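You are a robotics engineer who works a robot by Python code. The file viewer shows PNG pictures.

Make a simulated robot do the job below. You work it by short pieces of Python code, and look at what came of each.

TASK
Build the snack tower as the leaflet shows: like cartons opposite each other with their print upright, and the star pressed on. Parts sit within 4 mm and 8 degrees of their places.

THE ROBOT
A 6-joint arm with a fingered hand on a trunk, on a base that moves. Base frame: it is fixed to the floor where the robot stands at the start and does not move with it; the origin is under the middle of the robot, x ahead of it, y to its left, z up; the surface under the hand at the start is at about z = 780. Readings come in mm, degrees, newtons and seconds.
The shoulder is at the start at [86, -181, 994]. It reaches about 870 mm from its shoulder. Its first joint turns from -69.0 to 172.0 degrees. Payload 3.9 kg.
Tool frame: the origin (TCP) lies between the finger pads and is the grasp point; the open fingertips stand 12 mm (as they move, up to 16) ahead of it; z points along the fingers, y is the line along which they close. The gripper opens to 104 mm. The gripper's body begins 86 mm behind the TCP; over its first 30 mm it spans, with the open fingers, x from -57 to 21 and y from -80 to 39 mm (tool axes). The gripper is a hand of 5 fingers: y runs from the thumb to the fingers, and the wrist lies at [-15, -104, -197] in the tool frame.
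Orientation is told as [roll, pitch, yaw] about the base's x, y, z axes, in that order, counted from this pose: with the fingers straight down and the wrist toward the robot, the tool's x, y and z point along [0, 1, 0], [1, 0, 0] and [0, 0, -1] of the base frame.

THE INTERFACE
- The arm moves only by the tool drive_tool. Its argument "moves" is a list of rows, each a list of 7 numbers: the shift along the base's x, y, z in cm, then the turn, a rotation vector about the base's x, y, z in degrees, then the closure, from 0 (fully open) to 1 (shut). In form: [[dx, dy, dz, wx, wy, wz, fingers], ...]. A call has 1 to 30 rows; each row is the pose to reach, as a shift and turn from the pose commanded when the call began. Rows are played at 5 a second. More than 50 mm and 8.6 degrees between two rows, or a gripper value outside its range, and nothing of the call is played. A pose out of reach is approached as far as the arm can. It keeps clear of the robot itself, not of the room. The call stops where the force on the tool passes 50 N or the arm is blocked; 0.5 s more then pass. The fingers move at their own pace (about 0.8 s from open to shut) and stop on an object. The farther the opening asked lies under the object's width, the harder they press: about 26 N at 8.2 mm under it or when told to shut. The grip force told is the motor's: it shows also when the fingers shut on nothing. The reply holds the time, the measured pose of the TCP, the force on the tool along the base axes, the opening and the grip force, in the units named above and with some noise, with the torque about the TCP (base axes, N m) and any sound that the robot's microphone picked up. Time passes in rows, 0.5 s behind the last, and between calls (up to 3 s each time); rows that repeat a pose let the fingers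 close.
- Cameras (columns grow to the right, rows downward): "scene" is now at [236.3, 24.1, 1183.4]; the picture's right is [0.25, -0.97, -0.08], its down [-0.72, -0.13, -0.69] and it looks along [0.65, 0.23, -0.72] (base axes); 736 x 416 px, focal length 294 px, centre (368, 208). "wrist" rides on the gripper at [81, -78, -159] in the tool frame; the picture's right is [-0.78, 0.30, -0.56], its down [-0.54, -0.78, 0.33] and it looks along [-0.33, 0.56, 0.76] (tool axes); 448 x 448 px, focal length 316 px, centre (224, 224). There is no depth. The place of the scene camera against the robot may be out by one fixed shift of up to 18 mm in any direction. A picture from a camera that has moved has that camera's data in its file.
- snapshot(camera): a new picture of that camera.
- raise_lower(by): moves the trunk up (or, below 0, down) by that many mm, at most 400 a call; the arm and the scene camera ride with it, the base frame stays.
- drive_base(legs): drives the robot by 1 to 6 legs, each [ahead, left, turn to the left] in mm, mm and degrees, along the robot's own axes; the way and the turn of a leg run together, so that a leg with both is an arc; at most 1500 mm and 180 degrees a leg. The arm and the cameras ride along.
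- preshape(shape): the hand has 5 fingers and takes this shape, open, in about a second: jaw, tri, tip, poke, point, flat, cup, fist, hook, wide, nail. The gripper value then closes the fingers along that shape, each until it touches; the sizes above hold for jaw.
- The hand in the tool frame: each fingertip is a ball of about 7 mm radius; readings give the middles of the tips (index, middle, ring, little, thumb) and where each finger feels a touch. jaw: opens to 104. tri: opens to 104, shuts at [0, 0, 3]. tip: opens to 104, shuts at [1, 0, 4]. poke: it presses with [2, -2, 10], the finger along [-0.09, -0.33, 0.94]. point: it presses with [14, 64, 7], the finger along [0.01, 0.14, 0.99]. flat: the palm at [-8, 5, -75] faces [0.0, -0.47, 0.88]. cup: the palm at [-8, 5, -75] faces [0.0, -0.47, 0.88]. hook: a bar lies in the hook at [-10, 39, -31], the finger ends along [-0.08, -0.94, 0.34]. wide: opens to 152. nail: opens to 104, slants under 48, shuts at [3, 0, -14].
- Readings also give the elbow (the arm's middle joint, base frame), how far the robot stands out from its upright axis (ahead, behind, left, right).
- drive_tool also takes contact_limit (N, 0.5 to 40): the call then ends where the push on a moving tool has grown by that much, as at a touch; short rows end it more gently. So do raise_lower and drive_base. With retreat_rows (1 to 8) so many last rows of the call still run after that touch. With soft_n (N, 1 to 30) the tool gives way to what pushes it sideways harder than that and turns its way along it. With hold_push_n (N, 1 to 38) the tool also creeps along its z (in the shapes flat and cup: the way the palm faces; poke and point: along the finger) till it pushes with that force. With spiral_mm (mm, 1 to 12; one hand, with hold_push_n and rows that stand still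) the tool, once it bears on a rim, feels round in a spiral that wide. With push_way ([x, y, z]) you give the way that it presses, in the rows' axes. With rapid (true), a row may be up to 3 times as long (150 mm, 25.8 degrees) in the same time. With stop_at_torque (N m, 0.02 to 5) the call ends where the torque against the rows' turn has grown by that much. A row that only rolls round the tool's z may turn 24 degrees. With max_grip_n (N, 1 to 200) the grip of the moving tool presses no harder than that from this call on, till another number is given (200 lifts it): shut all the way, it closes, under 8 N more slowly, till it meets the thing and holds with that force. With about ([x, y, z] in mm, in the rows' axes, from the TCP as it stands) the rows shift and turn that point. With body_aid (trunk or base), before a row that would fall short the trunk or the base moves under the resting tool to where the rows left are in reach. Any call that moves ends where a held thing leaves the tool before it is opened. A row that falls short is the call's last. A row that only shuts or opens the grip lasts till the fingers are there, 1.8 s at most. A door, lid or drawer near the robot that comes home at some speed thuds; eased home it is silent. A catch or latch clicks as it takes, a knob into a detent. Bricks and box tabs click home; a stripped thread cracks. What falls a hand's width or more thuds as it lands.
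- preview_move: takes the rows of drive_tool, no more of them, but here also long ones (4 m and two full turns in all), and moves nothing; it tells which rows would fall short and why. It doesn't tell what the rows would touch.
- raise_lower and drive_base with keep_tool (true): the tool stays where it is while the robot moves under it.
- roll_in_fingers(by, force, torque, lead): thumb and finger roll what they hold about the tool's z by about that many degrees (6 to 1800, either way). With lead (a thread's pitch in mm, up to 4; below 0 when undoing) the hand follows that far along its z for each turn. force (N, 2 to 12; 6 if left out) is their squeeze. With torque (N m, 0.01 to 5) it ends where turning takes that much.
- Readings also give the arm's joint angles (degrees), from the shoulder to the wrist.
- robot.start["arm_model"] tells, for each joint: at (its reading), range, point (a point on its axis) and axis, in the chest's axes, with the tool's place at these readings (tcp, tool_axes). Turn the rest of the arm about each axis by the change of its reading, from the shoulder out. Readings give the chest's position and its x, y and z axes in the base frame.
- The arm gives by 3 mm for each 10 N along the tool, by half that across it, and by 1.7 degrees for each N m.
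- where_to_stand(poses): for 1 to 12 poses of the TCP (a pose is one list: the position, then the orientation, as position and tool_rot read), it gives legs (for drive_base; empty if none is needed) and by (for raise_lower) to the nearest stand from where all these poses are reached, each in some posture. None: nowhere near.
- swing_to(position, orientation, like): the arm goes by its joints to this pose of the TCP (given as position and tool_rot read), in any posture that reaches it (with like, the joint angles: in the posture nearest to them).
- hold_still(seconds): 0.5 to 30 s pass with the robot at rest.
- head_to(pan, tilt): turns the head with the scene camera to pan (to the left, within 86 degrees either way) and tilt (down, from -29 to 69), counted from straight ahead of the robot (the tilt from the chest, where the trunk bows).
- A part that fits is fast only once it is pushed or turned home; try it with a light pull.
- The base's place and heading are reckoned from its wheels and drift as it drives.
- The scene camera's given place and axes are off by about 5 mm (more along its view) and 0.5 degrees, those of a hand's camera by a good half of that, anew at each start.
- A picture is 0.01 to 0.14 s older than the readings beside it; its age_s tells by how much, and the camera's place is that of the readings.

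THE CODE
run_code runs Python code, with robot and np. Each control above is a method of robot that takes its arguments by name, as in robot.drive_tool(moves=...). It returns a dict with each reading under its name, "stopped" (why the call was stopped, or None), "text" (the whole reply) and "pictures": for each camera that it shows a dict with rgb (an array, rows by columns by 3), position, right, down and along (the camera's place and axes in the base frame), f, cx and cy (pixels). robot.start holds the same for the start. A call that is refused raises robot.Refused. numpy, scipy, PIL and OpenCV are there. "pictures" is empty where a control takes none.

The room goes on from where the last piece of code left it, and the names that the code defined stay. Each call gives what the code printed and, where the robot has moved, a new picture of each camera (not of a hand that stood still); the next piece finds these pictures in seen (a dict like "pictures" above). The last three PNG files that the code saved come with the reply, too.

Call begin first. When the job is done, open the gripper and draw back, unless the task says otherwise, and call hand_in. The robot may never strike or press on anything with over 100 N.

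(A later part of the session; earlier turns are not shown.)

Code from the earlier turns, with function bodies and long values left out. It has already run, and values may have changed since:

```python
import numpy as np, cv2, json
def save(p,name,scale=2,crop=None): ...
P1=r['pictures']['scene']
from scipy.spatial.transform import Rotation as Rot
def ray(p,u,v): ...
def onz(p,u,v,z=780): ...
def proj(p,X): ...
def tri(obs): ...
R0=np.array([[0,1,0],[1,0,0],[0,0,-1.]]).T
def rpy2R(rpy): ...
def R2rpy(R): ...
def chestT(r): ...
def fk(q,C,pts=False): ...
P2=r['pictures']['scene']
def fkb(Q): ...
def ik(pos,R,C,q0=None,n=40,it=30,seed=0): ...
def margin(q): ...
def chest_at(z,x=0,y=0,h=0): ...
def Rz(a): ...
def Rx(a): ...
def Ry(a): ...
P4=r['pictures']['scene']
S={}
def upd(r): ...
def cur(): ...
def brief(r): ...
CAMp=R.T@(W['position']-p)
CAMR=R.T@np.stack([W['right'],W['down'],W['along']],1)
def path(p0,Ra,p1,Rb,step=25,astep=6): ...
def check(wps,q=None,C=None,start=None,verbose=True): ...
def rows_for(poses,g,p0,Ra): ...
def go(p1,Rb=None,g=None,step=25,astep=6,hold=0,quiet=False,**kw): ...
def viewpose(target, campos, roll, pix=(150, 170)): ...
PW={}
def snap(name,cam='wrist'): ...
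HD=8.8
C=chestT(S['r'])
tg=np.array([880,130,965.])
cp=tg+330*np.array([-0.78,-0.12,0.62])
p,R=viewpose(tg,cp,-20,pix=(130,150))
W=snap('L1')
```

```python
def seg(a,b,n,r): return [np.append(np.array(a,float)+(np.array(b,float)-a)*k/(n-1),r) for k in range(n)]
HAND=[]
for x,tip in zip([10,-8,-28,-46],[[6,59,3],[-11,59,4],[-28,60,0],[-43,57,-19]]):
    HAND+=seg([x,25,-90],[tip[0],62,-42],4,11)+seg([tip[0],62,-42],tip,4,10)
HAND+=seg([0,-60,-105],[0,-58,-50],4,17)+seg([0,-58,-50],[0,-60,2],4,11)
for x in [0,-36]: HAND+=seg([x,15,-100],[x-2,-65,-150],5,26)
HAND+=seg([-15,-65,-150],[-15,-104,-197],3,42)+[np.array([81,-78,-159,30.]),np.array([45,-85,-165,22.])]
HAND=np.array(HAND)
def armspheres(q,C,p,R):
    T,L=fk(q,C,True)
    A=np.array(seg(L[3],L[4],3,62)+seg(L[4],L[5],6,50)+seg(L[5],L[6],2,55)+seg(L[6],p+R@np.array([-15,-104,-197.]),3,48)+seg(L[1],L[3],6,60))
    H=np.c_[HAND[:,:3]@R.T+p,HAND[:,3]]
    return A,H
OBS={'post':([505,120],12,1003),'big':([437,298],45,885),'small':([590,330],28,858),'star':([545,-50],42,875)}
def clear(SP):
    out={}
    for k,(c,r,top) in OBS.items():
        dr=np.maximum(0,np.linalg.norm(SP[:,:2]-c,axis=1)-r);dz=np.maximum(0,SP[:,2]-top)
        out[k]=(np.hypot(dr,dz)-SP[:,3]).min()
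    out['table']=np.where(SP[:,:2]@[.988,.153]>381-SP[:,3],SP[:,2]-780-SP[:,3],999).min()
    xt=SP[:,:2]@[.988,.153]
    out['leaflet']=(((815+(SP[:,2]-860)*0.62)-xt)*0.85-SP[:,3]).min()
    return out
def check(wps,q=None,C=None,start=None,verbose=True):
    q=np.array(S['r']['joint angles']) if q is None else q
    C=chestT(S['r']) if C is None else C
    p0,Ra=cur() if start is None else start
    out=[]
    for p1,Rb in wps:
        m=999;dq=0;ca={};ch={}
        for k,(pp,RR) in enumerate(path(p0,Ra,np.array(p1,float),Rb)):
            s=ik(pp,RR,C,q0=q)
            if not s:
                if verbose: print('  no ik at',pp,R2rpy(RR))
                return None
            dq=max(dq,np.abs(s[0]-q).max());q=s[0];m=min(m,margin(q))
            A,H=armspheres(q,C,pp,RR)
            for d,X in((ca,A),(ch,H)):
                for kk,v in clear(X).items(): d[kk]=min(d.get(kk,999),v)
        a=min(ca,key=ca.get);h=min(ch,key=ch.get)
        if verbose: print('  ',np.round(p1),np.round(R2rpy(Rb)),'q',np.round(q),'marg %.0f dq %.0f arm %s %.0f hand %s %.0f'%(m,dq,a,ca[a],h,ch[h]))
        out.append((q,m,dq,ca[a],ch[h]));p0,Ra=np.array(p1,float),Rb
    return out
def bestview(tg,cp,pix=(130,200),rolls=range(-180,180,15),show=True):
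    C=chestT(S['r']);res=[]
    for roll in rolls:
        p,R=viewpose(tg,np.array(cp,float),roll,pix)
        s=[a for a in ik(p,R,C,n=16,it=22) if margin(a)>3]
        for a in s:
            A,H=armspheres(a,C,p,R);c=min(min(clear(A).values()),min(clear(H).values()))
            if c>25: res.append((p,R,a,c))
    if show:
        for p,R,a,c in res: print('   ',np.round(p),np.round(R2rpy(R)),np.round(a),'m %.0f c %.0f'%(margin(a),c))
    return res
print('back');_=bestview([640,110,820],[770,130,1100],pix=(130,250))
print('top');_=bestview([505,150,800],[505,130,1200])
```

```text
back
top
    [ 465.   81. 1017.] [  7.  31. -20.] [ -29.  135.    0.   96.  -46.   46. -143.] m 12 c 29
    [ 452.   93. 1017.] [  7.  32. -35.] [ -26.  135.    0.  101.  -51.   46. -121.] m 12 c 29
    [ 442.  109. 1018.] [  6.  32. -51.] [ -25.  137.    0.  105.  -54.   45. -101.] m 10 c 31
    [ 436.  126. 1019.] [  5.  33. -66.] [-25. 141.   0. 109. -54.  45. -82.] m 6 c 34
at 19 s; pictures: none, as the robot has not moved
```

```python
def sph(az,el,d): 
    az,el=np.radians([az,el]);return d*np.array([np.cos(az)*np.cos(el),np.sin(az)*np.cos(el),np.sin(el)])
for name,tg_,d in [('tower',[505,150,860],380),('rack',[660,110,830],300)]:
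  for az,el in [(180,70),(180,45),(-130,45),(-130,70),(-90,45),(-90,70),(-50,55),(130,60)]:
    res=bestview(tg_,np.array(tg_)+sph(az,el,d),pix=(130,220),rolls=range(-120,121,30),show=False)
    res=[x for x in res if x[2][5]<0 and x[2][0]>0 or x[2][4]<-90]
    print(name,az,el)
    for p,R,a,c in res: print('      ',np.round(p),np.round(R2rpy(R)),np.round(a),'m %.0f c %.0f'%(margin(a),c))
```

```text
tower 180 70
       [ 414.   92. 1036.] [ 12.   8. -15.] [  -3.  115.    0.  123.  -96.   49. -108.] m 21 c 34
       [ 414.   92. 1036.] [ 12.   8. -15.] [  20.   76.    0.  124. -111.   88. -119.] m 20 c 34
       [ 390.  112. 1028.] [ 21.  13. -42.] [  -7.  126.    0.  132. -104.   47.  -59.] m 12 c 58
       [ 390.  112. 1028.] [ 21.  13. -42.] [  19.   74.    0.  133. -117.   96.  -81.] m 11 c 58
tower 180 45
       [ 407.  125. 1040.] [-37.   8.  59.] [  22.   65.    0.  137. -121.   86.  158.] m 7 c 61
tower -130 45
tower -130 70
       [ 514.   64. 1047.] [ 2.  8. 62.] [  48.   44.    0.   80. -113.  111.  134.] m 4 c 29
       [ 491.   43. 1036.] [12.  8. 35.] [  34.   52.    0.  110.   77. -102.    6.] m 13 c 34
       [ 491.   43. 1036.] [12.  8. 35.] [  37.   55.    0.   86. -104.  100.  163.] m 9 c 34
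       [ 460.   38. 1028.] [21. 13.  8.] [  0.  98.   0. 120.  98. -53.  39.] m 24 c 47
       [ 460.   38. 1028.] [21. 13.  8.] [  9.  84.   0. 120.  90. -68.  40.] m 24 c 47
       [ 460.   38. 1028.] [21. 13.  8.] [  19.   72.    0.   96.  -92.   80. -164.] m 8 c 47
tower -90 45
       [513. -33. 955.] [51. 10. 28.] [  42.   50.    0.   60.   93. -103.   -6.] m 12 c 38
       [513. -33. 955.] [51. 10. 28.] [ 47.  49.   0.  30. -97. 105. 147.] m 10 c 38
tower -90 70
       [ 480.   28. 1025.] [29. 31. -6.] [  35.   58.    0.   81. -105.  104. -150.] m 11 c 72
       [ 480.   28. 1025.] [29. 31. -6.] [  31.   56.    0.  105.   80. -106.   53.] m 9 c 72
tower -50 55
tower 130 60
rack 180 70
       [668. 148. 957.] [-13.  40. 123.] [  60.    0.    0.   60.    3. -108. -121.] m 7 c 65
       [679. 118. 961.] [-16.  30.  92.] [  65.    6.    0.   54.   11. -102.  -94.] m 13 c 54
       [675.  85. 960.] [-14.  20.  65.] [ 63.  11.   0.  57.  17. -98. -67.] m 17 c 44
       [675.  85. 960.] [-14.  20.  65.] [  64.   23.    0.   47. -155.   93.  103.] m 9 c 73
       [656.  59. 953.] [-8. 12. 38.] [ 55.  17.   0.  68.  22. -97. -37.] m 18 c 44
       [656.  59. 953.] [-8. 12. 38.] [  57.   29.    0.   55. -148.   90.  132.] m 16 c 87
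       [627.  47. 942.] [ 2.  8. 12.] [ 45.  22.   0.  82.  24. -96.  -4.] m 19 c 68
       [627.  47. 942.] [ 2.  8. 12.] [  46.   35.    0.   69. -143.   87.  166.] m 6 c 76
       [597.  52. 931.] [ 12.   8. -15.] [ 35.  24.   0.  95.  21. -96.  30.] m 19 c 39
       [597.  52. 931.] [ 12.   8. -15.] [  36.   40.    0.   82. -142.   86. -157.] m 15 c 39
rack 180 45
       [613. 148. 948.] [-46.  49.  99.] [  33.   -3.    0.  101.   -5.  -97. -124.] m 18 c 31
       [622. 118. 957.] [-45.  28.  78.] [ 35.   6.   0. 101.   9. -95. -92.] m 20 c 31
       [622. 118. 957.] [-45.  28.  78.] [  36.   27.    0.   93. -150.   87.   88.] m 14 c 31
       [619.  85. 954.] [-37.   8.  59.] [ 32.  16.   0. 103.  21. -88. -60.] m 27 c 31
       [619.  85. 954.] [-37.   8.  59.] [  33.   35.    0.   91. -140.   77.  116.] m 24 c 31
       [604.  59. 939.] [-23.  -8.  38.] [ 25.  26.   0. 107.  27. -77. -27.] m 37 c 31
       [604.  59. 939.] [-23.  -8.  38.] [  26.   43.    0.   92. -133.   64.  146.] m 26 c 31
       [583.  47. 918.] [ -4. -17.  12.] [ 14.  32.   0. 111.  25. -66.   8.] m 33 c 31
       [560.  52. 895.] [ 18. -16. -16.] [  5.  31.   0. 114.  15. -59.  42.] m 30 c 29
       [560.  52. 895.] [ 18. -16. -16.] [   6.   55.    0.  103. -144.   47. -135.] m 20 c 29
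rack -130 45
       [652.  62. 954.] [-37.   8. 109.] [  51.   35.    0.   49. -113.   91.   47.] m 24 c 64
       [652.  62. 954.] [-37.   8. 109.] [  48.   30.    0.   74.   65.  -97. -111.] m 18 c 64
       [663.  35. 939.] [-23.  -8.  88.] [  58.   36.    0.   31. -111.   87.   64.] m 28 c 83
       [663.  35. 939.] [-23.  -8.  88.] [ 54.  32.   0.  59.  68. -92. -92.] m 23 c 83
       [658.  11. 918.] [ -4. -17.  62.] [ 55.  35.   0.  49.  72. -86. -72.] m 29 c 40
       [658.  11. 918.] [ -4. -17.  62.] [  62.   37.    0.   17. -107.   81.   81.] m 15 c 40
rack -130 70
       [666. 129. 961.] [-16.  30. 142.] [  65.   20.    0.   45. -154.  108.   28.] m 7 c 60
       [688. 105. 960.] [-14.  20. 115.] [  78.   11.    0.   27.   24. -100. -119.] m 15 c 92
       [664.  24. 931.] [12.  8. 35.] [ 68.  24.   0.  37.  38. -90. -38.] m 25 c 62
       [664.  24. 931.] [12.  8. 35.] [  75.   33.    0.   11. -140.   79.  122.] m 9 c 62
       [633.  19. 922.] [21. 13.  8.] [ 51.  30.   0.  64.  43. -92.   1.] m 23 c 53
       [633.  19. 922.] [21. 13.  8.] [  53.   38.    0.   43. -130.   84.  163.] m 9 c 53
       [602.  29. 918.] [ 27.  21. -18.] [ 38.  33.   0.  83.  43. -93.  40.] m 22 c 46
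       [602.  29. 918.] [ 27.  21. -18.] [  40.   43.    0.   63. -127.   84. -156.] m 16 c 46
rack -90 45
       [622.  63. 948.] [ -46.   49. -171.] [  59.   36.    0.   35. -128.  110.  -54.] m 5 c 42
rack -90 70
       [635.  16. 920.] [29. 31. -6.] [ 67.  27.   0.  34.  35. -94.  12.] m 21 c 73
rack -50 55
rack 130 60
       [680. 146. 956.] [-25.  44.  65.] [ 67.  -5.   0.  41. -17. -92. -71.] m 18 c 83
       [663. 118. 962.] [-28.  30.  36.] [ 60.  -1.   0.  57. -15. -95. -47.] m 20 c 66
       [636. 100. 960.] [-24.  16.  12.] [ 51.   2.   0.  74. -16. -97. -21.] m 18 c 54
at 19 s; pictures: none, as the robot has not moved
```

```python
wps=[([679,110,985],rpy2R([-16,25,88])),([640,40,960],rpy2R([15,10,15])),([620,75,975],rpy2R([-25,0,45]))]
if check(wps):
    for k,(p,R) in enumerate(wps):
        go(np.array(p,float),R);W=snap('R%d'%k);save(W,'w%d.png'%k,2.5)
```

```text
[679 110 985] [-16.  25.  88.] q [  67.    8.    0.   54.   16. -104.  -89.] marg 11 dq 6 arm post 64 hand leaflet 98
   [640  40 960] [15. 10. 15.] q [ 54.  26.   0.  68.  39. -97.  -5.] marg 11 dq 6 arm post 58 hand star 91
   [620  75 975] [-25.   0.  45.] q [ 36.  20.   0. 102.  25. -90. -39.] marg 18 dq 5 arm post 74 hand post 56
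go: None p [678.  107.7 984.9] err [-1.  -2.3 -0.1] rot [-16.3  25.2  87.8] aerr [-0.2 -0.3 -0.1] F [0.4, 0.1, -0.4] gap 103.8 0.0 q [  66.    8.    0.   57.   16. -105.  -88.]
go: None p [640.   40.  959.9] err [ 0.   0.  -0.1] rot [15.  10.1 15.4] aerr [-0.   0.1  0.4] F [0.2, 0.2, 0.5] gap 103.8 0.1 q [ 54.  26.   0.  69.  38. -97.  -4.]
go: None p [618.8  74.9 975. ] err [-1.2 -0.1  0. ] rot [-24.8  -0.2  44.8] aerr [ 0.3 -0.  -0.2] F [0.7, 0.8, -0.8] gap 103.8 0.0 q [ 36.  20.   0. 102.  24. -91. -38.]
at 30 s; pictures: scene, wrist, w0.png, w1.png, w2.png
```

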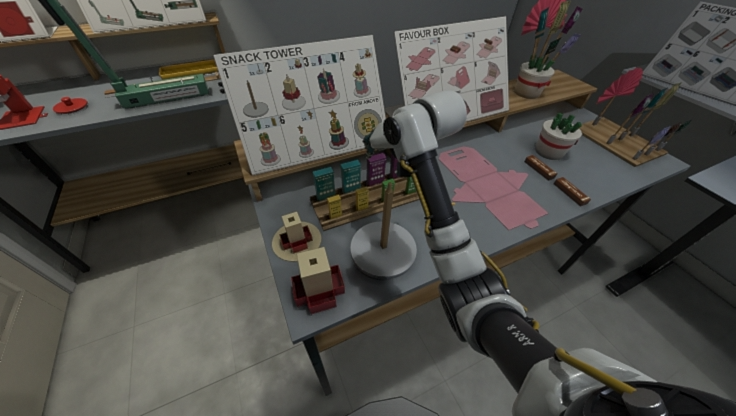

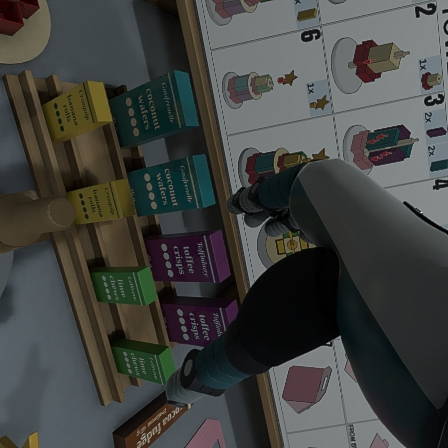

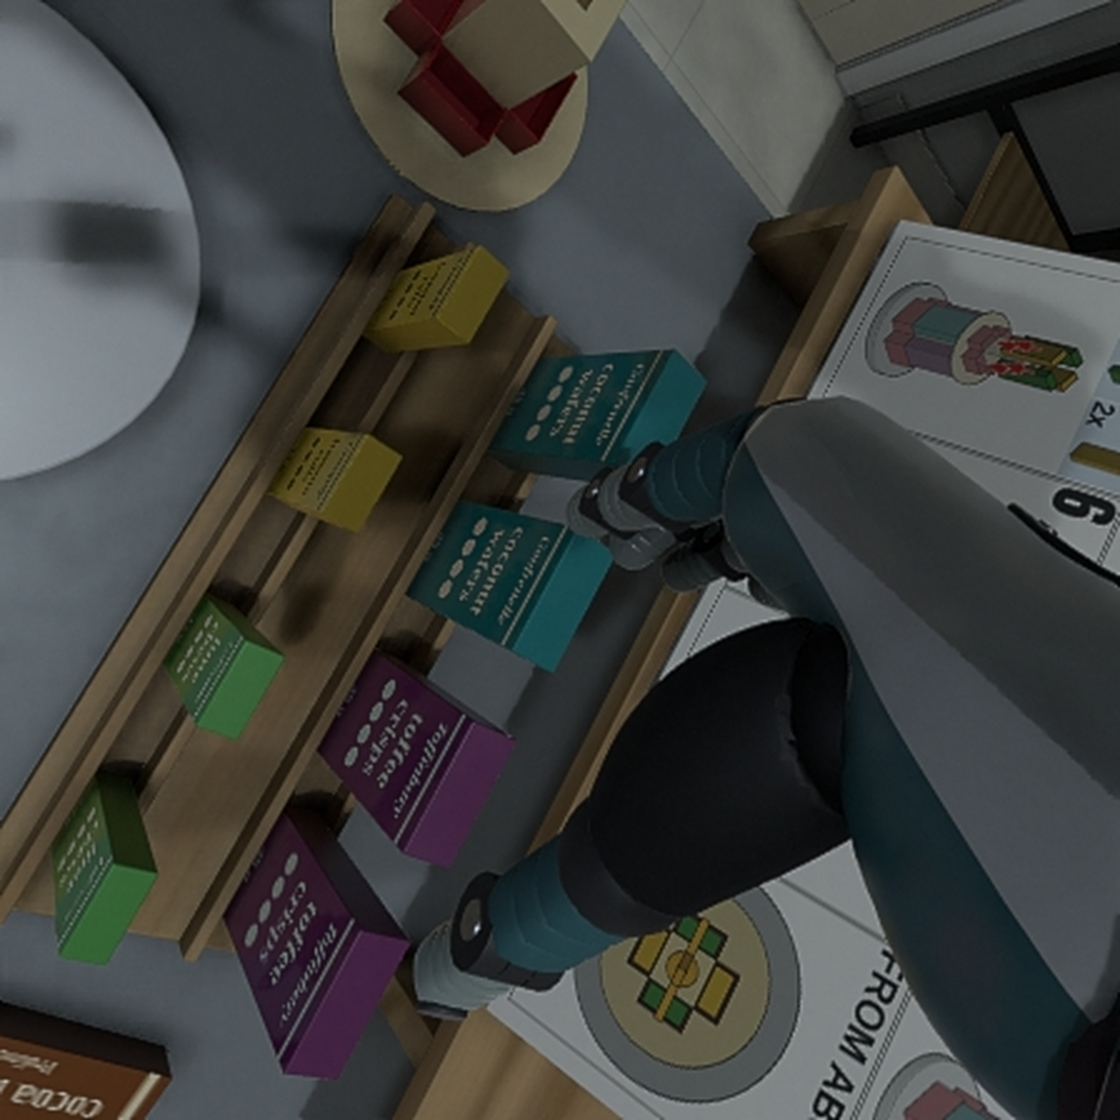

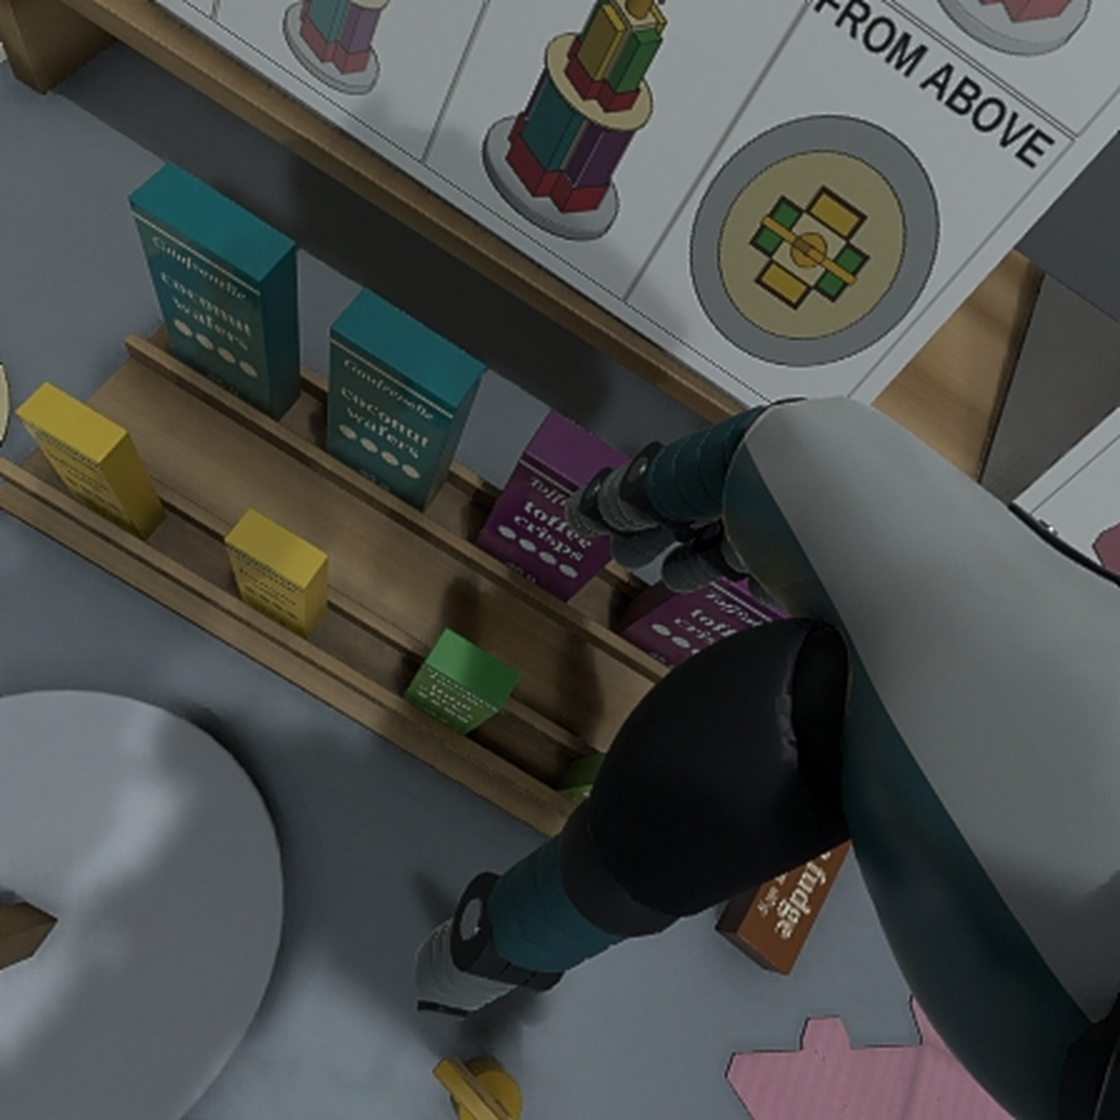

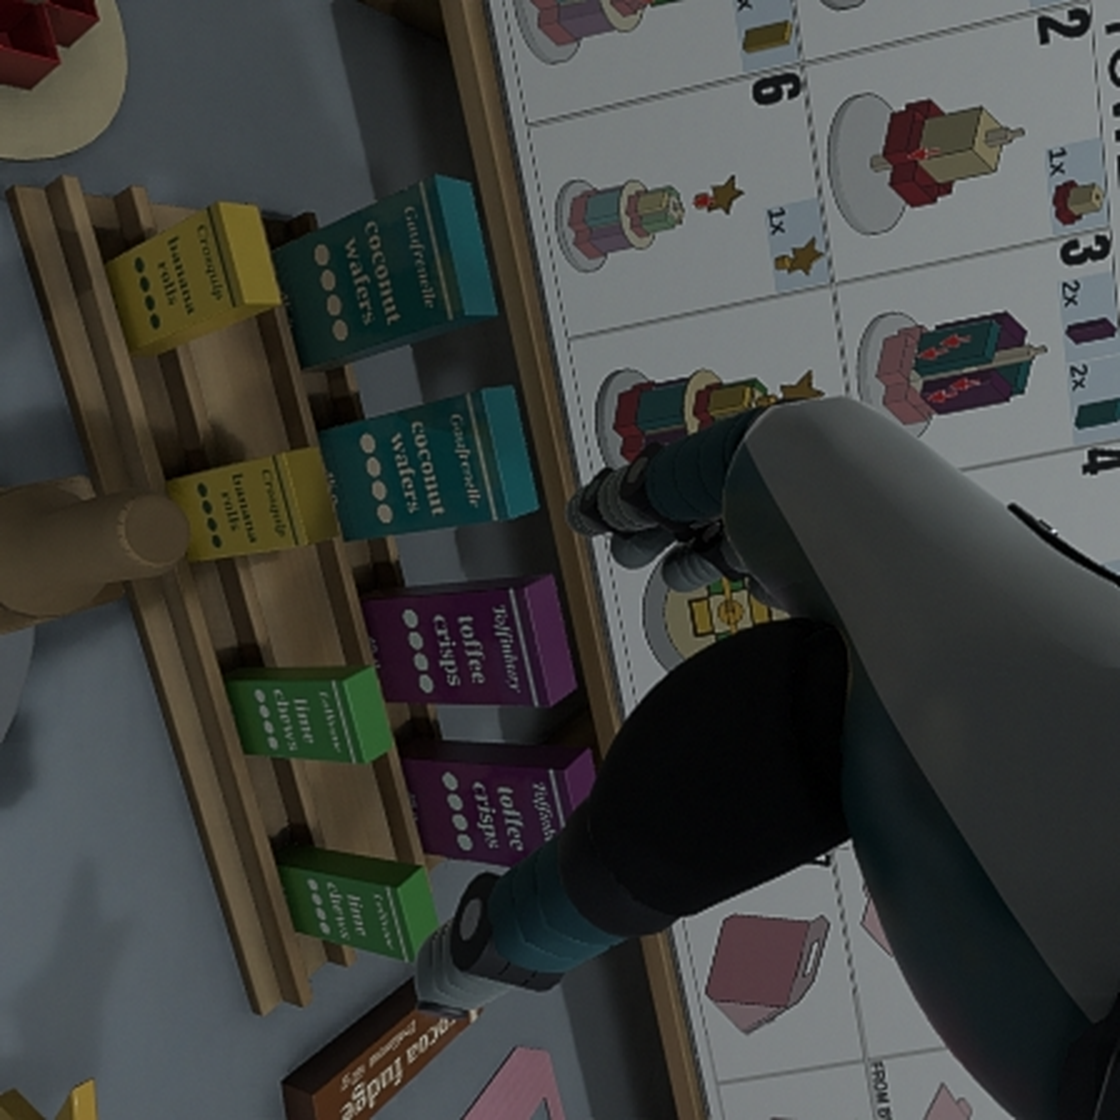

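```python
def views(tg_,d,dirs,pix=(130,220),rolls=range(-150,151,30),cmin=35):
  for az,el in dirs:
    res=bestview(tg_,np.array(tg_)+sph(az,el,d),pix=pix,rolls=rolls,show=False)
    res=[x for x in res if x[2][5]<0 and x[2][0]>-10 and x[3]>cmin]
    print(tg_,az,el)
    for p,R,a,c in res: print('      ',np.round(p),np.round(R2rpy(R)),np.round(a),'m %.0f c %.0f'%(margin(a),c))
views([505,120,900],330,[(180,35),(-140,35),(-100,35),(-120,55),(140,40)],pix=(110,220))
views([480,300,850],330,[(180,45),(-140,45),(-100,45),(-120,60),(140,50)],pix=(110,220))
```

```text
[505, 120, 900] 180 35
[505, 120, 900] -140 35
[505, 120, 900] -100 35
       [ 482.   41. 1044.] [-57.  20. 152.] [  25.   69.    0.   98.  123.  -96. -149.] m 19 c 65
       [ 518.   31. 1040.] [-46.  -2. 136.] [  39.   56.    0.   84.  115. -107. -119.] m 8 c 46
       [ 545.   13. 1021.] [-29. -20. 115.] [  48.   49.    0.   68.  108. -110.  -97.] m 5 c 47
       [555.  -9. 993.] [ -3. -29.  87.] [  52.   47.    0.   54.  101. -109.  -79.] m 6 c 68
       [546. -28. 963.] [ 24. -26.  57.] [  50.   48.    0.   48.  100. -104.  -58.] m 11 c 49
       [520. -41. 939.] [ 45. -11.  33.] [ 37.  53.   0.  56. 107. -94. -30.] m 21 c 47
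[505, 120, 900] -120 55
       [ 448.  108. 1056.] [-35.  42. 165.] [  26.   65.    0.  131.   98.  -98. -130.] m 13 c 75
       [ 484.  100. 1064.] [-36.  25. 140.] [  36.   52.    0.  120.   95. -109. -104.] m 6 c 50
       [ 527.   16. 1028.] [-1. -9. 66.] [ 34.  57.   0.  96.  94. -90. -41.] m 25 c 49
       [ 508.   -8. 1007.] [16. -7. 39.] [ 19.  70.   0.  99. 102. -72. -17.] m 43 c 75
[505, 120, 900] 140 40
[480, 300, 850] 180 45
[480, 300, 850] -140 45
       [459. 207. 986.] [-23. -12.  74.] [ 14.  27.   0. 138.  53. -89. -34.] m 6 c 46
       [449. 181. 962.] [ -2. -19.  47.] [  1.  42.   0. 138.  52. -66.  -2.] m 6 c 41
[480, 300, 850] -100 45
       [400. 176. 926.] [ 50.  55. -31.] [-10.  63.   0. 134.  74. -63. 113.] m 10 c 44
[480, 300, 850] -120 60
[480, 300, 850] 140 50
at 30 s; pictures: none, as the robot has not moved
```

```python
def RT(yaw,tilt=0,pitch=0):
    # yaw relative to table; tilt>0: index side up (about tool y); pitch>0: flange leans toward horizontal (about tool x)
    return Rz(HD+yaw)@Ry(-pitch)@Rx(tilt)@R0
def best(pos,R,C):
    s=[a for a in ik(pos,R,C,n=20,it=22) if a[5]<0 and a[0]>-30]
    return s[0] if s else None
def bm(pos,R,C):
    a=best(pos,R,C);return -99 if a is None else int(margin(a))
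b0=np.array([-11.7,316.0])
def stand(z,dy,dx=0): 
    xy=b0+Rz(HD)[:2,:2]@[dx,dy];return chest_at(z,xy[0],xy[1],HD)
for z in [1110,1215,1350]:
  for dy in [0,100,200]:
    C=stand(z,dy);s=''
    for R in [RT(0,40),RT(0,55),RT(90,-40)]:
        s+=' | '+' '.join('%4d'%bm(p,R,C) for p in ([437,298,868],[437,298,1100],[505,120,1100],[505,120,878]))
    for R in [RT(0,0),RT(90,-20)]:
        s+=' || '+' '.join('%4d'%bm(p,R,C) for p in ([590,330,845],[590,330,1070],[505,120,1070],[505,120,950]))
    print(z,dy,s)
```

```text
1110 0  |    2  -19   22   21 |    3    0   26   27 |   -3  -29   18   14 ||   -3   -3   -6    7 ||    4  -13    0   17
1110 100  |   20    6   39  -99 |    9    0  -99   19 |   12    3   33  -82 ||   13   -8   22   16 ||    5  -11    0   23
1110 200  |  -99  -99   22   34 |  -99  -99   26   33 |  -99  -99   23  -99 ||   16   -8   36  -99 ||    9   -9   -8   12
1215 0  |   18   -6   23   34 |   21    3   28   42 |    9  -19   17   26 ||    1    0    9   10 ||   16   -2    7   17
1215 100  |   20    7   39   49 |   26   16   38   53 |   14    2   33   39 ||   15    6   21   25 ||   20   -1   11   22
1215 200  |   29  -99   35   46 |   39  -99   33   34 |   21  -99   40   49 ||   30    6   35   37 ||   20    0    3   15
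1350 0  |   22   11   29   52 |   29   13   36   54 |   15    3   21   47 ||    6    0   13   33 ||   18   12   17   24
1350 100  |   41   13   44   55 |   46   18   50   42 |   35    7   35   52 ||   17   15   28   40 ||   28   11   21   26
1350 200  |   52   23   43  -99 |   58   31   35  -99 |   42   15   47   34 ||   28   24   41   52 ||  -99   12   14   21
at 30 s; pictures: none, as the robot has not moved
```

```python
yaws=[-90,0,90,180];tilts=[-40,-20,0,20,40]
for z in [1215,1280,1350]:
  for dy in [0,100]:
    C=stand(z,dy)
    print('z',z,'dy',dy)
    for nm,p in [('rackL',[690,230,865]),('rackR',[725,0,865]),('tower',[505,120,880]),('towerhi',[505,120,1030])]:
        print('   %8s'%nm,' | '.join(' '.join('%4d'%bm(p,RT(y,t),C) for t in tilts) for y in yaws))
```

```text
z 1215 dy 0
      rackL  -99  -99  -99    9    8 |    8   12   19   27   34 |   31   29  -99  -99  -99 |  -99  -99  -99  -99  -99
      rackR  -99  -99  -99   31   33 |   31   36   36  -99  -99 |  -99  -99  -99  -99  -99 |  -99  -99  -99  -99  -99
      tower   -9   -5    4   11    9 |    7   18   22   27   34 |   26   21    0  -12  -99 |  -14  -31  -29  -23  -17
    towerhi  -21  -17  -10    1    6 |    4    2   12   18   24 |   17   11  -10  -24  -11 |  -28  -39  -46  -38  -30
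z 1215 dy 100
      rackL  -99  -99  -99   19   18 |   17   23   30   38   32 |   38  -99  -99  -99  -99 |  -99  -99  -99  -99  -99
      rackR  -99  -99  -99  -99   38 |   24  -99  -99  -99  -99 |  -99  -99  -99  -99  -99 |  -99  -99  -99  -99  -99
      tower   -3   -1    4   16   32 |   28   29   30   37   49 |   39   26    0   -3  -99 |  -99   -9  -22  -18  -12
    towerhi  -15  -14  -10   -3   10 |   14   17   21   29   39 |   32   15  -11  -19  -99 |  -29  -23  -38  -33  -25
z 1280 dy 0
      rackL  -99  -99  -99   10   10 |   10   13   19   26   33 |   30  -99  -99  -99  -99 |  -99  -99  -99  -99  -99
      rackR  -99  -99  -99  -99   32 |   22   25  -99  -99  -99 |  -99  -99  -99  -99  -99 |  -99  -99  -99  -99  -99
      tower    0    2   12   12   11 |    9   19   33   35   43 |   34   25    5   -4  -99 |  -99  -16  -17  -12   -5
    towerhi  -16  -12   -3    9    7 |    5   13    8   22   28 |   20   15   -6  -19  -12 |  -22  -35  -39  -32  -24
z 1280 dy 100
      rackL  -99  -99  -99   19   19 |   18   23   29   33  -99 |   33  -99  -99  -99  -99 |  -99  -99  -99  -99  -99
      rackR  -99  -99  -99  -99  -99 |  -99  -99  -99  -99  -99 |  -99  -99  -99  -99  -99 |  -99  -99  -99  -99  -99
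      tower    8    6   13   26   31 |   28   39   39   45   56 |   47   27    6  -99  -99 |  -99  -99   -8   -6    0
    towerhi  -10   -9   -4    5   21 |   24   14   25   32   43 |   34   20   -6  -13  -99 |  -99  -18  -32  -27  -19
z 1350 dy 0
      rackL  -99  -99  -99  -99  -99 |  -99    0   19  -99  -99 |  -99  -99  -99  -99  -99 |  -99  -99  -99  -99  -99
      rackR  -99  -99  -99  -99  -99 |  -99  -99  -99  -99  -99 |  -99  -99  -99  -99  -99 |  -99  -99  -99  -99  -99
      tower  -99   12   15   14   14 |   12   19   31   43   52 |   46   30   13  -99  -99 |  -99  -99   -6  -99  -99
    towerhi   -9   -5    3   11    9 |    7   18   20   28   35 |   26   19   -1  -13  -99 |   -8  -31  -28  -23  -17
z 1350 dy 100
      rackL  -99  -99  -99  -99   12 |  -99  -99  -99  -99  -99 |  -99  -99  -99  -99  -99 |  -99  -99  -99  -99  -99
      rackR  -99  -99  -99  -99  -99 |  -99  -99  -99  -99  -99 |  -99  -99  -99  -99  -99 |  -99  -99  -99  -99  -99
      tower  -99   17   24   28   30 |   27   36   48   57   55 |   52   30   14  -99  -99 |  -99  -99  -99  -99  -99
    towerhi   -2   -2    3   15   32 |   28   27   32   38   50 |   40   23    0   -8  -99 |  -99   -5  -21  -17  -11
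at 30 s; pictures: none, as the robot has not moved
```

```python
p,R=cur()
wp=[(p+[0,-10,110],R)]
check(wp);go(*wp[0])
r=upd(robot.raise_lower(by=130));print(brief(r),r['chest position'],r['trunk travel left (down, up)'])
r=upd(robot.drive_base(legs=[[15,100,0]]));print(r['text'])
robot.head_to(pan=-25,tilt=55)
```

```text
[ 618.   66. 1086.] [-25.  -0.  45.] q [  50.   22.    0.  101.   28. -104.  -37.] marg 11 dq 3 arm post 87 hand post 73
go: None p [ 619.    64.4 1086.9] err [ 0.6 -1.1  1.3] rot [-24.7  -0.1  44.9] aerr [0. 0. 0.] F [0.5, -0.1, 0.1] gap 103.8 0.0 q [  50.   22.    0.  102.   28. -105.  -37.]
{'stopped': None, 'position': [620.3, 64.3, 1213.4], 'tool_rot': [-25.2, -0.4, 44.9], 'contact_force': [0.0, -0.1, 0.5], 'moment': [0.01, 0.01, 0.02], 'finger_gap': 103.8, 'grip_force': 0.0, 'joint angles': [48.4, 20.4, 0.0, 98.9, 25.7, -102.6, -38.5]} [-39.6, 312.5, 1345.9] [-450.0, 7.0]
t: 35.0
position: [621.2, 166.1, 1215.3]
tool_rot: [-25.0, -0.3, 44.8]
contact_force: [-0.3, -0.3, -0.3]
moment: [-0.02, -0.03, -0.03]
finger_gap: 103.8
grip_force: 0.1
shape: jaw
fingertips: [[5.9, 58.7, 3.5], [-11.1, 58.7, 4.4], [-27.6, 59.6, 0.5], [-42.9, 56.6, -19.7], [-0.4, -58.5, 1.7]]
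joint angles: [48.6, 20.5, 0.0, 98.8, 25.9, -102.7, -38.5]
elbow: [289.2, 168.1, 1167.0]
trunk travel left (down, up): [-449.0, 8.0]
robot x, y, heading: [-13.0, 421.8, 8.8]
stands out: [662.0, 306.0, 297.0, 399.0]
chest position: [-39.7, 416.4, 1346.2]
chest axes: [[0.9883, 0.1522, -0.002], [-0.1522, 0.9883, 0.0016], [0.0022, -0.0013, 1.0]]
head pan, tilt: [-25.1, 45.0]
at 36 s; pictures: scene, wrist
```

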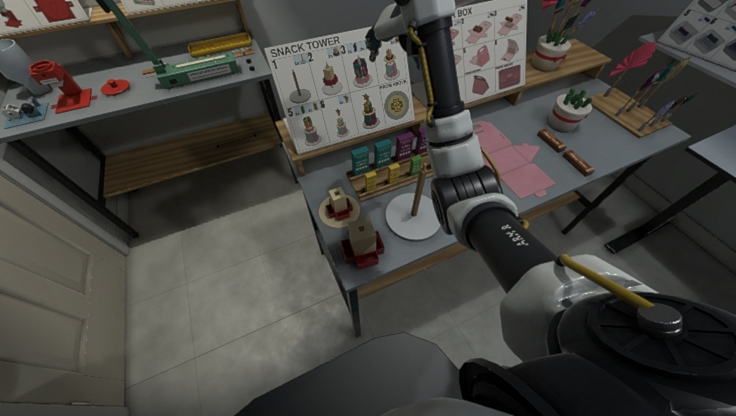

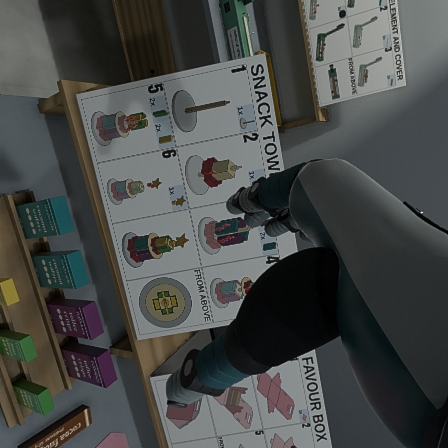

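```python
views([505,120,900],300,[(180,45),(-140,45),(-100,40),(-120,60),(140,50)],pix=(140,230),cmin=30)
views([437,298,850],270,[(180,50),(-140,50),(-100,50),(-120,70),(140,60)],pix=(140,230),cmin=30)
```

```text
[505, 120, 900] 180 45
       [436. 173. 992.] [-14.  70. 151.] [  -7.    3.    0.  129.   -7.  -90. -154.] m 15 c 58
       [ 453.  158. 1010.] [-41.  52. 105.] [  -2.   15.    0.  129.   10.  -95. -118.] m 15 c 50
       [ 462.  132. 1019.] [-43.  31.  83.] [ -4.  35.   0. 129.  29. -83. -77.] m 15 c 46
[505, 120, 900] -140 45
       [468.  20. 969.] [ 17. -18.  30.] [ -9.  70.   0.  82. 127. -46. -54.] m 37 c 45
[505, 120, 900] -100 40
       [ 457.   66. 1005.] [-49.  53. 179.] [ -4.  70.   0.  93. 106. -77. 152.] m 20 c 54
[505, 120, 900] -120 60
       [ 461.  120. 1019.] [ -20.   46. -178.] [   1.   57.    0.  118.   70.  -91. -161.] m 11 c 47
       [ 489.  117. 1026.] [-25.  32. 152.] [  16.   46.    0.  107.   70. -105. -137.] m 10 c 39
       [515.  32. 991.] [14. -3. 50.] [ 30.  48.   0.  65.  82. -91. -51.] m 24 c 36
       [491.  21. 979.] [28.  3. 24.] [ 17.  55.   0.  72.  91. -77. -22.] m 38 c 56
       [464.  24. 972.] [38. 14. -1.] [ -2.  66.   0.  84.  98. -58.  11.] m 57 c 58
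[505, 120, 900] 140 50
       [492. 200. 998.] [ -8.  65. 116.] [  18.  -12.    0.   98.  -36.  -99. -123.] m 11 c 54
       [ 497.  176. 1014.] [-33.  51.  71.] [  21.   -4.    0.  102.  -24. -102.  -95.] m 13 c 47
       [ 488.  150. 1022.] [-37.  32.  46.] [  18.    5.    0.  110.  -12. -101.  -64.] m 14 c 43
       [428. 206. 953.] [  54.   27. -120.] [ -6. -18.   0. 106. -58. -76. 155.] m 5 c 72
[437, 298, 850] 180 50
       [423. 282. 949.] [-32.  13.  65.] [ -2. -11.   0. 124.  -2. -86. -74.] m 12 c 34
       [412. 257. 939.] [-20.  -2.  42.] [ -9.   1.   0. 127.   8. -75. -39.] m 17 c 41
[437, 298, 850] -140 50
       [437. 277. 949.] [-32.  13. 105.] [  1.  14.   0. 122.  41. -93. -93.] m 22 c 34
       [444. 251. 939.] [-20.  -2.  82.] [ -1.  27.   0. 118.  55. -78. -64.] m 26 c 41
       [438. 228. 922.] [ -4. -12.  57.] [ -7.  36.   0. 114.  62. -61. -39.] m 30 c 36
[437, 298, 850] -100 50
       [451. 282. 949.] [-32.  13. 145.] [  14.   19.    0.  106.   62. -111. -126.] m 4 c 34
       [473. 266. 939.] [-20.  -2. 122.] [  20.   22.    0.   94.   68. -106. -103.] m 9 c 41
[437, 298, 850] -120 70
[437, 298, 850] 140 60
       [429. 283. 949.] [-22.  18.  27.] [  8. -18.   0. 110. -27. -90. -37.] m 5 c 32
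       [404. 273. 942.] [-14.   5.   3.] [ -0. -19.   0. 117. -30. -83. -10.] m 4 c 37
at 36 s; pictures: none, as the robot has not moved
```

```python
def tour(wps,prefix,scale=2.5,cmin=25,run=True):
    res=check([(np.array(w[0],float),w[1]) for w in wps])
    if not run or res is None or min(x[1] for x in res)<3 or min(min(x[3],x[4]) for x in res)<cmin: print('NOT RUN');return
    for w in wps:
        r=go(np.array(w[0],float),w[1])
        if r['stopped']: break
        if len(w)>2: W=snap(w[2]);save(W,w[2]+'.png',scale)
tour([([500,150,1090],rpy2R([-37,32,46])),([488,150,1030],rpy2R([-37,32,46]),'A0'),([490,60,1050],rpy2R([0,15,30])),([480,22,985],rpy2R([30,5,20]),'A1'),([480,60,1060],rpy2R([0,15,50])),([462,132,1030],rpy2R([-40,31,90]),'A2')],'A')
```

```text
[ 500.  150. 1090.] [-37.  32.  46.] q [  27.    5.    0.  111.  -12. -111.  -67.] marg 3 dq 6 arm post 188 hand post 67
   [ 488.  150. 1030.] [-37.  32.  46.] q [  19.    5.    0.  110.  -12. -103.  -64.] marg 7 dq 3 arm post 149 hand post 43
   [ 490.   60. 1050.] [-0. 15. 30.] q [ 19.  49.   0. 102.  57. -95. -10.] marg 7 dq 8 arm post 147 hand post 11
   [480.  22. 985.] [30.  5. 20.] q [ 12.  59.   0.  76.  94. -74. -15.] marg 26 dq 7 arm post 165 hand post 29
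   [ 480.   60. 1060.] [ 0. 15. 50.] q [ 21.  51.   0. 100.  67. -98. -29.] marg 17 dq 4 arm post 168 hand post 20
   [ 462.  132. 1030.] [-40.  31.  90.] q [ -4.  44.   0. 129.  41. -81. -77.] marg 15 dq 5 arm post 155 hand post 16
NOT RUN
at 36 s; pictures: none, as the robot has not moved
```

```python
tour([([500,150,1090],rpy2R([-37,28,46])),([488,150,1040],rpy2R([-37,32,46]),'A0'),([490,120,1085],rpy2R([-25,20,40])),([490,20,1060],rpy2R([10,10,25])),([480,18,985],rpy2R([30,5,20]),'A1'),([480,20,1075],rpy2R([10,10,40])),([462,120,1080],rpy2R([-35,28,90])),([462,132,1045],rpy2R([-37,35,90]),'A2')],'A')
```

```text
[ 500.  150. 1090.] [-37.  28.  46.] q [  26.    7.    0.  114.   -7. -110.  -63.] marg 4 dq 5 arm post 187 hand post 71
   [ 488.  150. 1040.] [-37.  32.  46.] q [  20.    5.    0.  111.  -12. -104.  -65.] marg 7 dq 2 arm post 158 hand post 44
   [ 490.  120. 1085.] [-25.  20.  40.] q [  23.   24.    0.  116.   19. -111.  -37.] marg 4 dq 8 arm post 165 hand post 41
   [ 490.   20. 1060.] [10. 10. 25.] q [ 16.  62.   0.  94.  77. -82.  -8.] marg 6 dq 10 arm post 189 hand post 45
   [480.  18. 985.] [30.  5. 20.] q [ 13.  59.   0.  75.  94. -74. -16.] marg 36 dq 6 arm post 176 hand post 58
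   [ 480.   20. 1075.] [10. 10. 40.] q [ 21.  61.   0.  90.  81. -91. -23.] marg 24 dq 3 arm post 180 hand post 51
   [ 462.  120. 1080.] [-35.  28.  90.] q [ -1.  61.   0. 131.  57. -78. -64.] marg 13 dq 4 arm post 197 hand post 46
   [ 462.  132. 1045.] [-37.  35.  90.] q [  3.  36.   0. 129.  35. -95. -80.] marg 14 dq 14 arm post 167 hand post 49
go: None p [ 497.4  149.5 1090.5] err [-2.6 -0.5  0.5] rot [-37.   27.8  46.2] aerr [ 0.1 -0.1  0.2] F [0.3, -0.1, 0.3] gap 103.8 0.0 q [  26.    7.    0.  115.   -8. -111.  -64.]
go: None p [ 489.1  152.2 1039.4] err [ 1.1  2.2 -0.6] rot [-36.6  32.1  46.3] aerr [0.2 0.3 0.1] F [-0.1, 0.1, 0.4] gap 103.8 0.1 q [  20.    4.    0.  111.  -13. -105.  -66.]
go: None p [ 489.9  118.9 1084. ] err [-0.1 -1.1 -1. ] rot [-25.3  20.3  39.7] aerr [-0.4  0.  -0.2] F [-0.2, 0.0, 0.4] gap 103.8 0.1 q [  24.   23.    0.  116.   16. -112.  -38.]
go: None p [ 492.2   21.3 1061. ] err [2.2 1.3 1. ] rot [ 9.8  9.8 24.8] aerr [-0.1 -0.3 -0.2] F [-0.5, 0.3, 0.0] gap 103.8 0.0 q [ 15.  62.   0.  95.  76. -82.  -6.]
go: None p [479.1  15.1 983.9] err [-0.9 -2.9 -1.1] rot [30.   5.  20.2] aerr [0.  0.  0.2] F [0.5, 0.2, 0.4] gap 103.8 0.1 q [ 12.  59.   0.  77.  95. -74. -15.]
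go: None p [ 478.2   21.1 1076.7] err [-1.8  1.1  1.7] rot [ 9.8  9.9 39.8] aerr [-0.1 -0.2 -0.2] F [0.4, -0.4, -0.2] gap 103.8 0.1 q [ 19.  62.   0.  93.  83. -90. -21.]
go: None p [ 462.5  119.1 1078.2] err [ 0.5 -0.9 -1.8] rot [-34.9  28.2  89.7] aerr [-0.2  0.1 -0.3] F [-0.1, -0.4, -1.0] gap 103.8 0.1 q [  2.  57.   0. 131.  55. -83. -65.]
go: None p [ 461.1  132.5 1045.4] err [-0.9  0.5  0.4] rot [-36.9  34.7  90.5] aerr [0.3 0.1 0.4] F [-0.8, 0.6, -0.2] gap 103.8 0.1 q [  4.  35.   0. 130.  34. -97. -81.]
at 54 s; pictures: scene, wrist, A0.png, A1.png, A2.png
```

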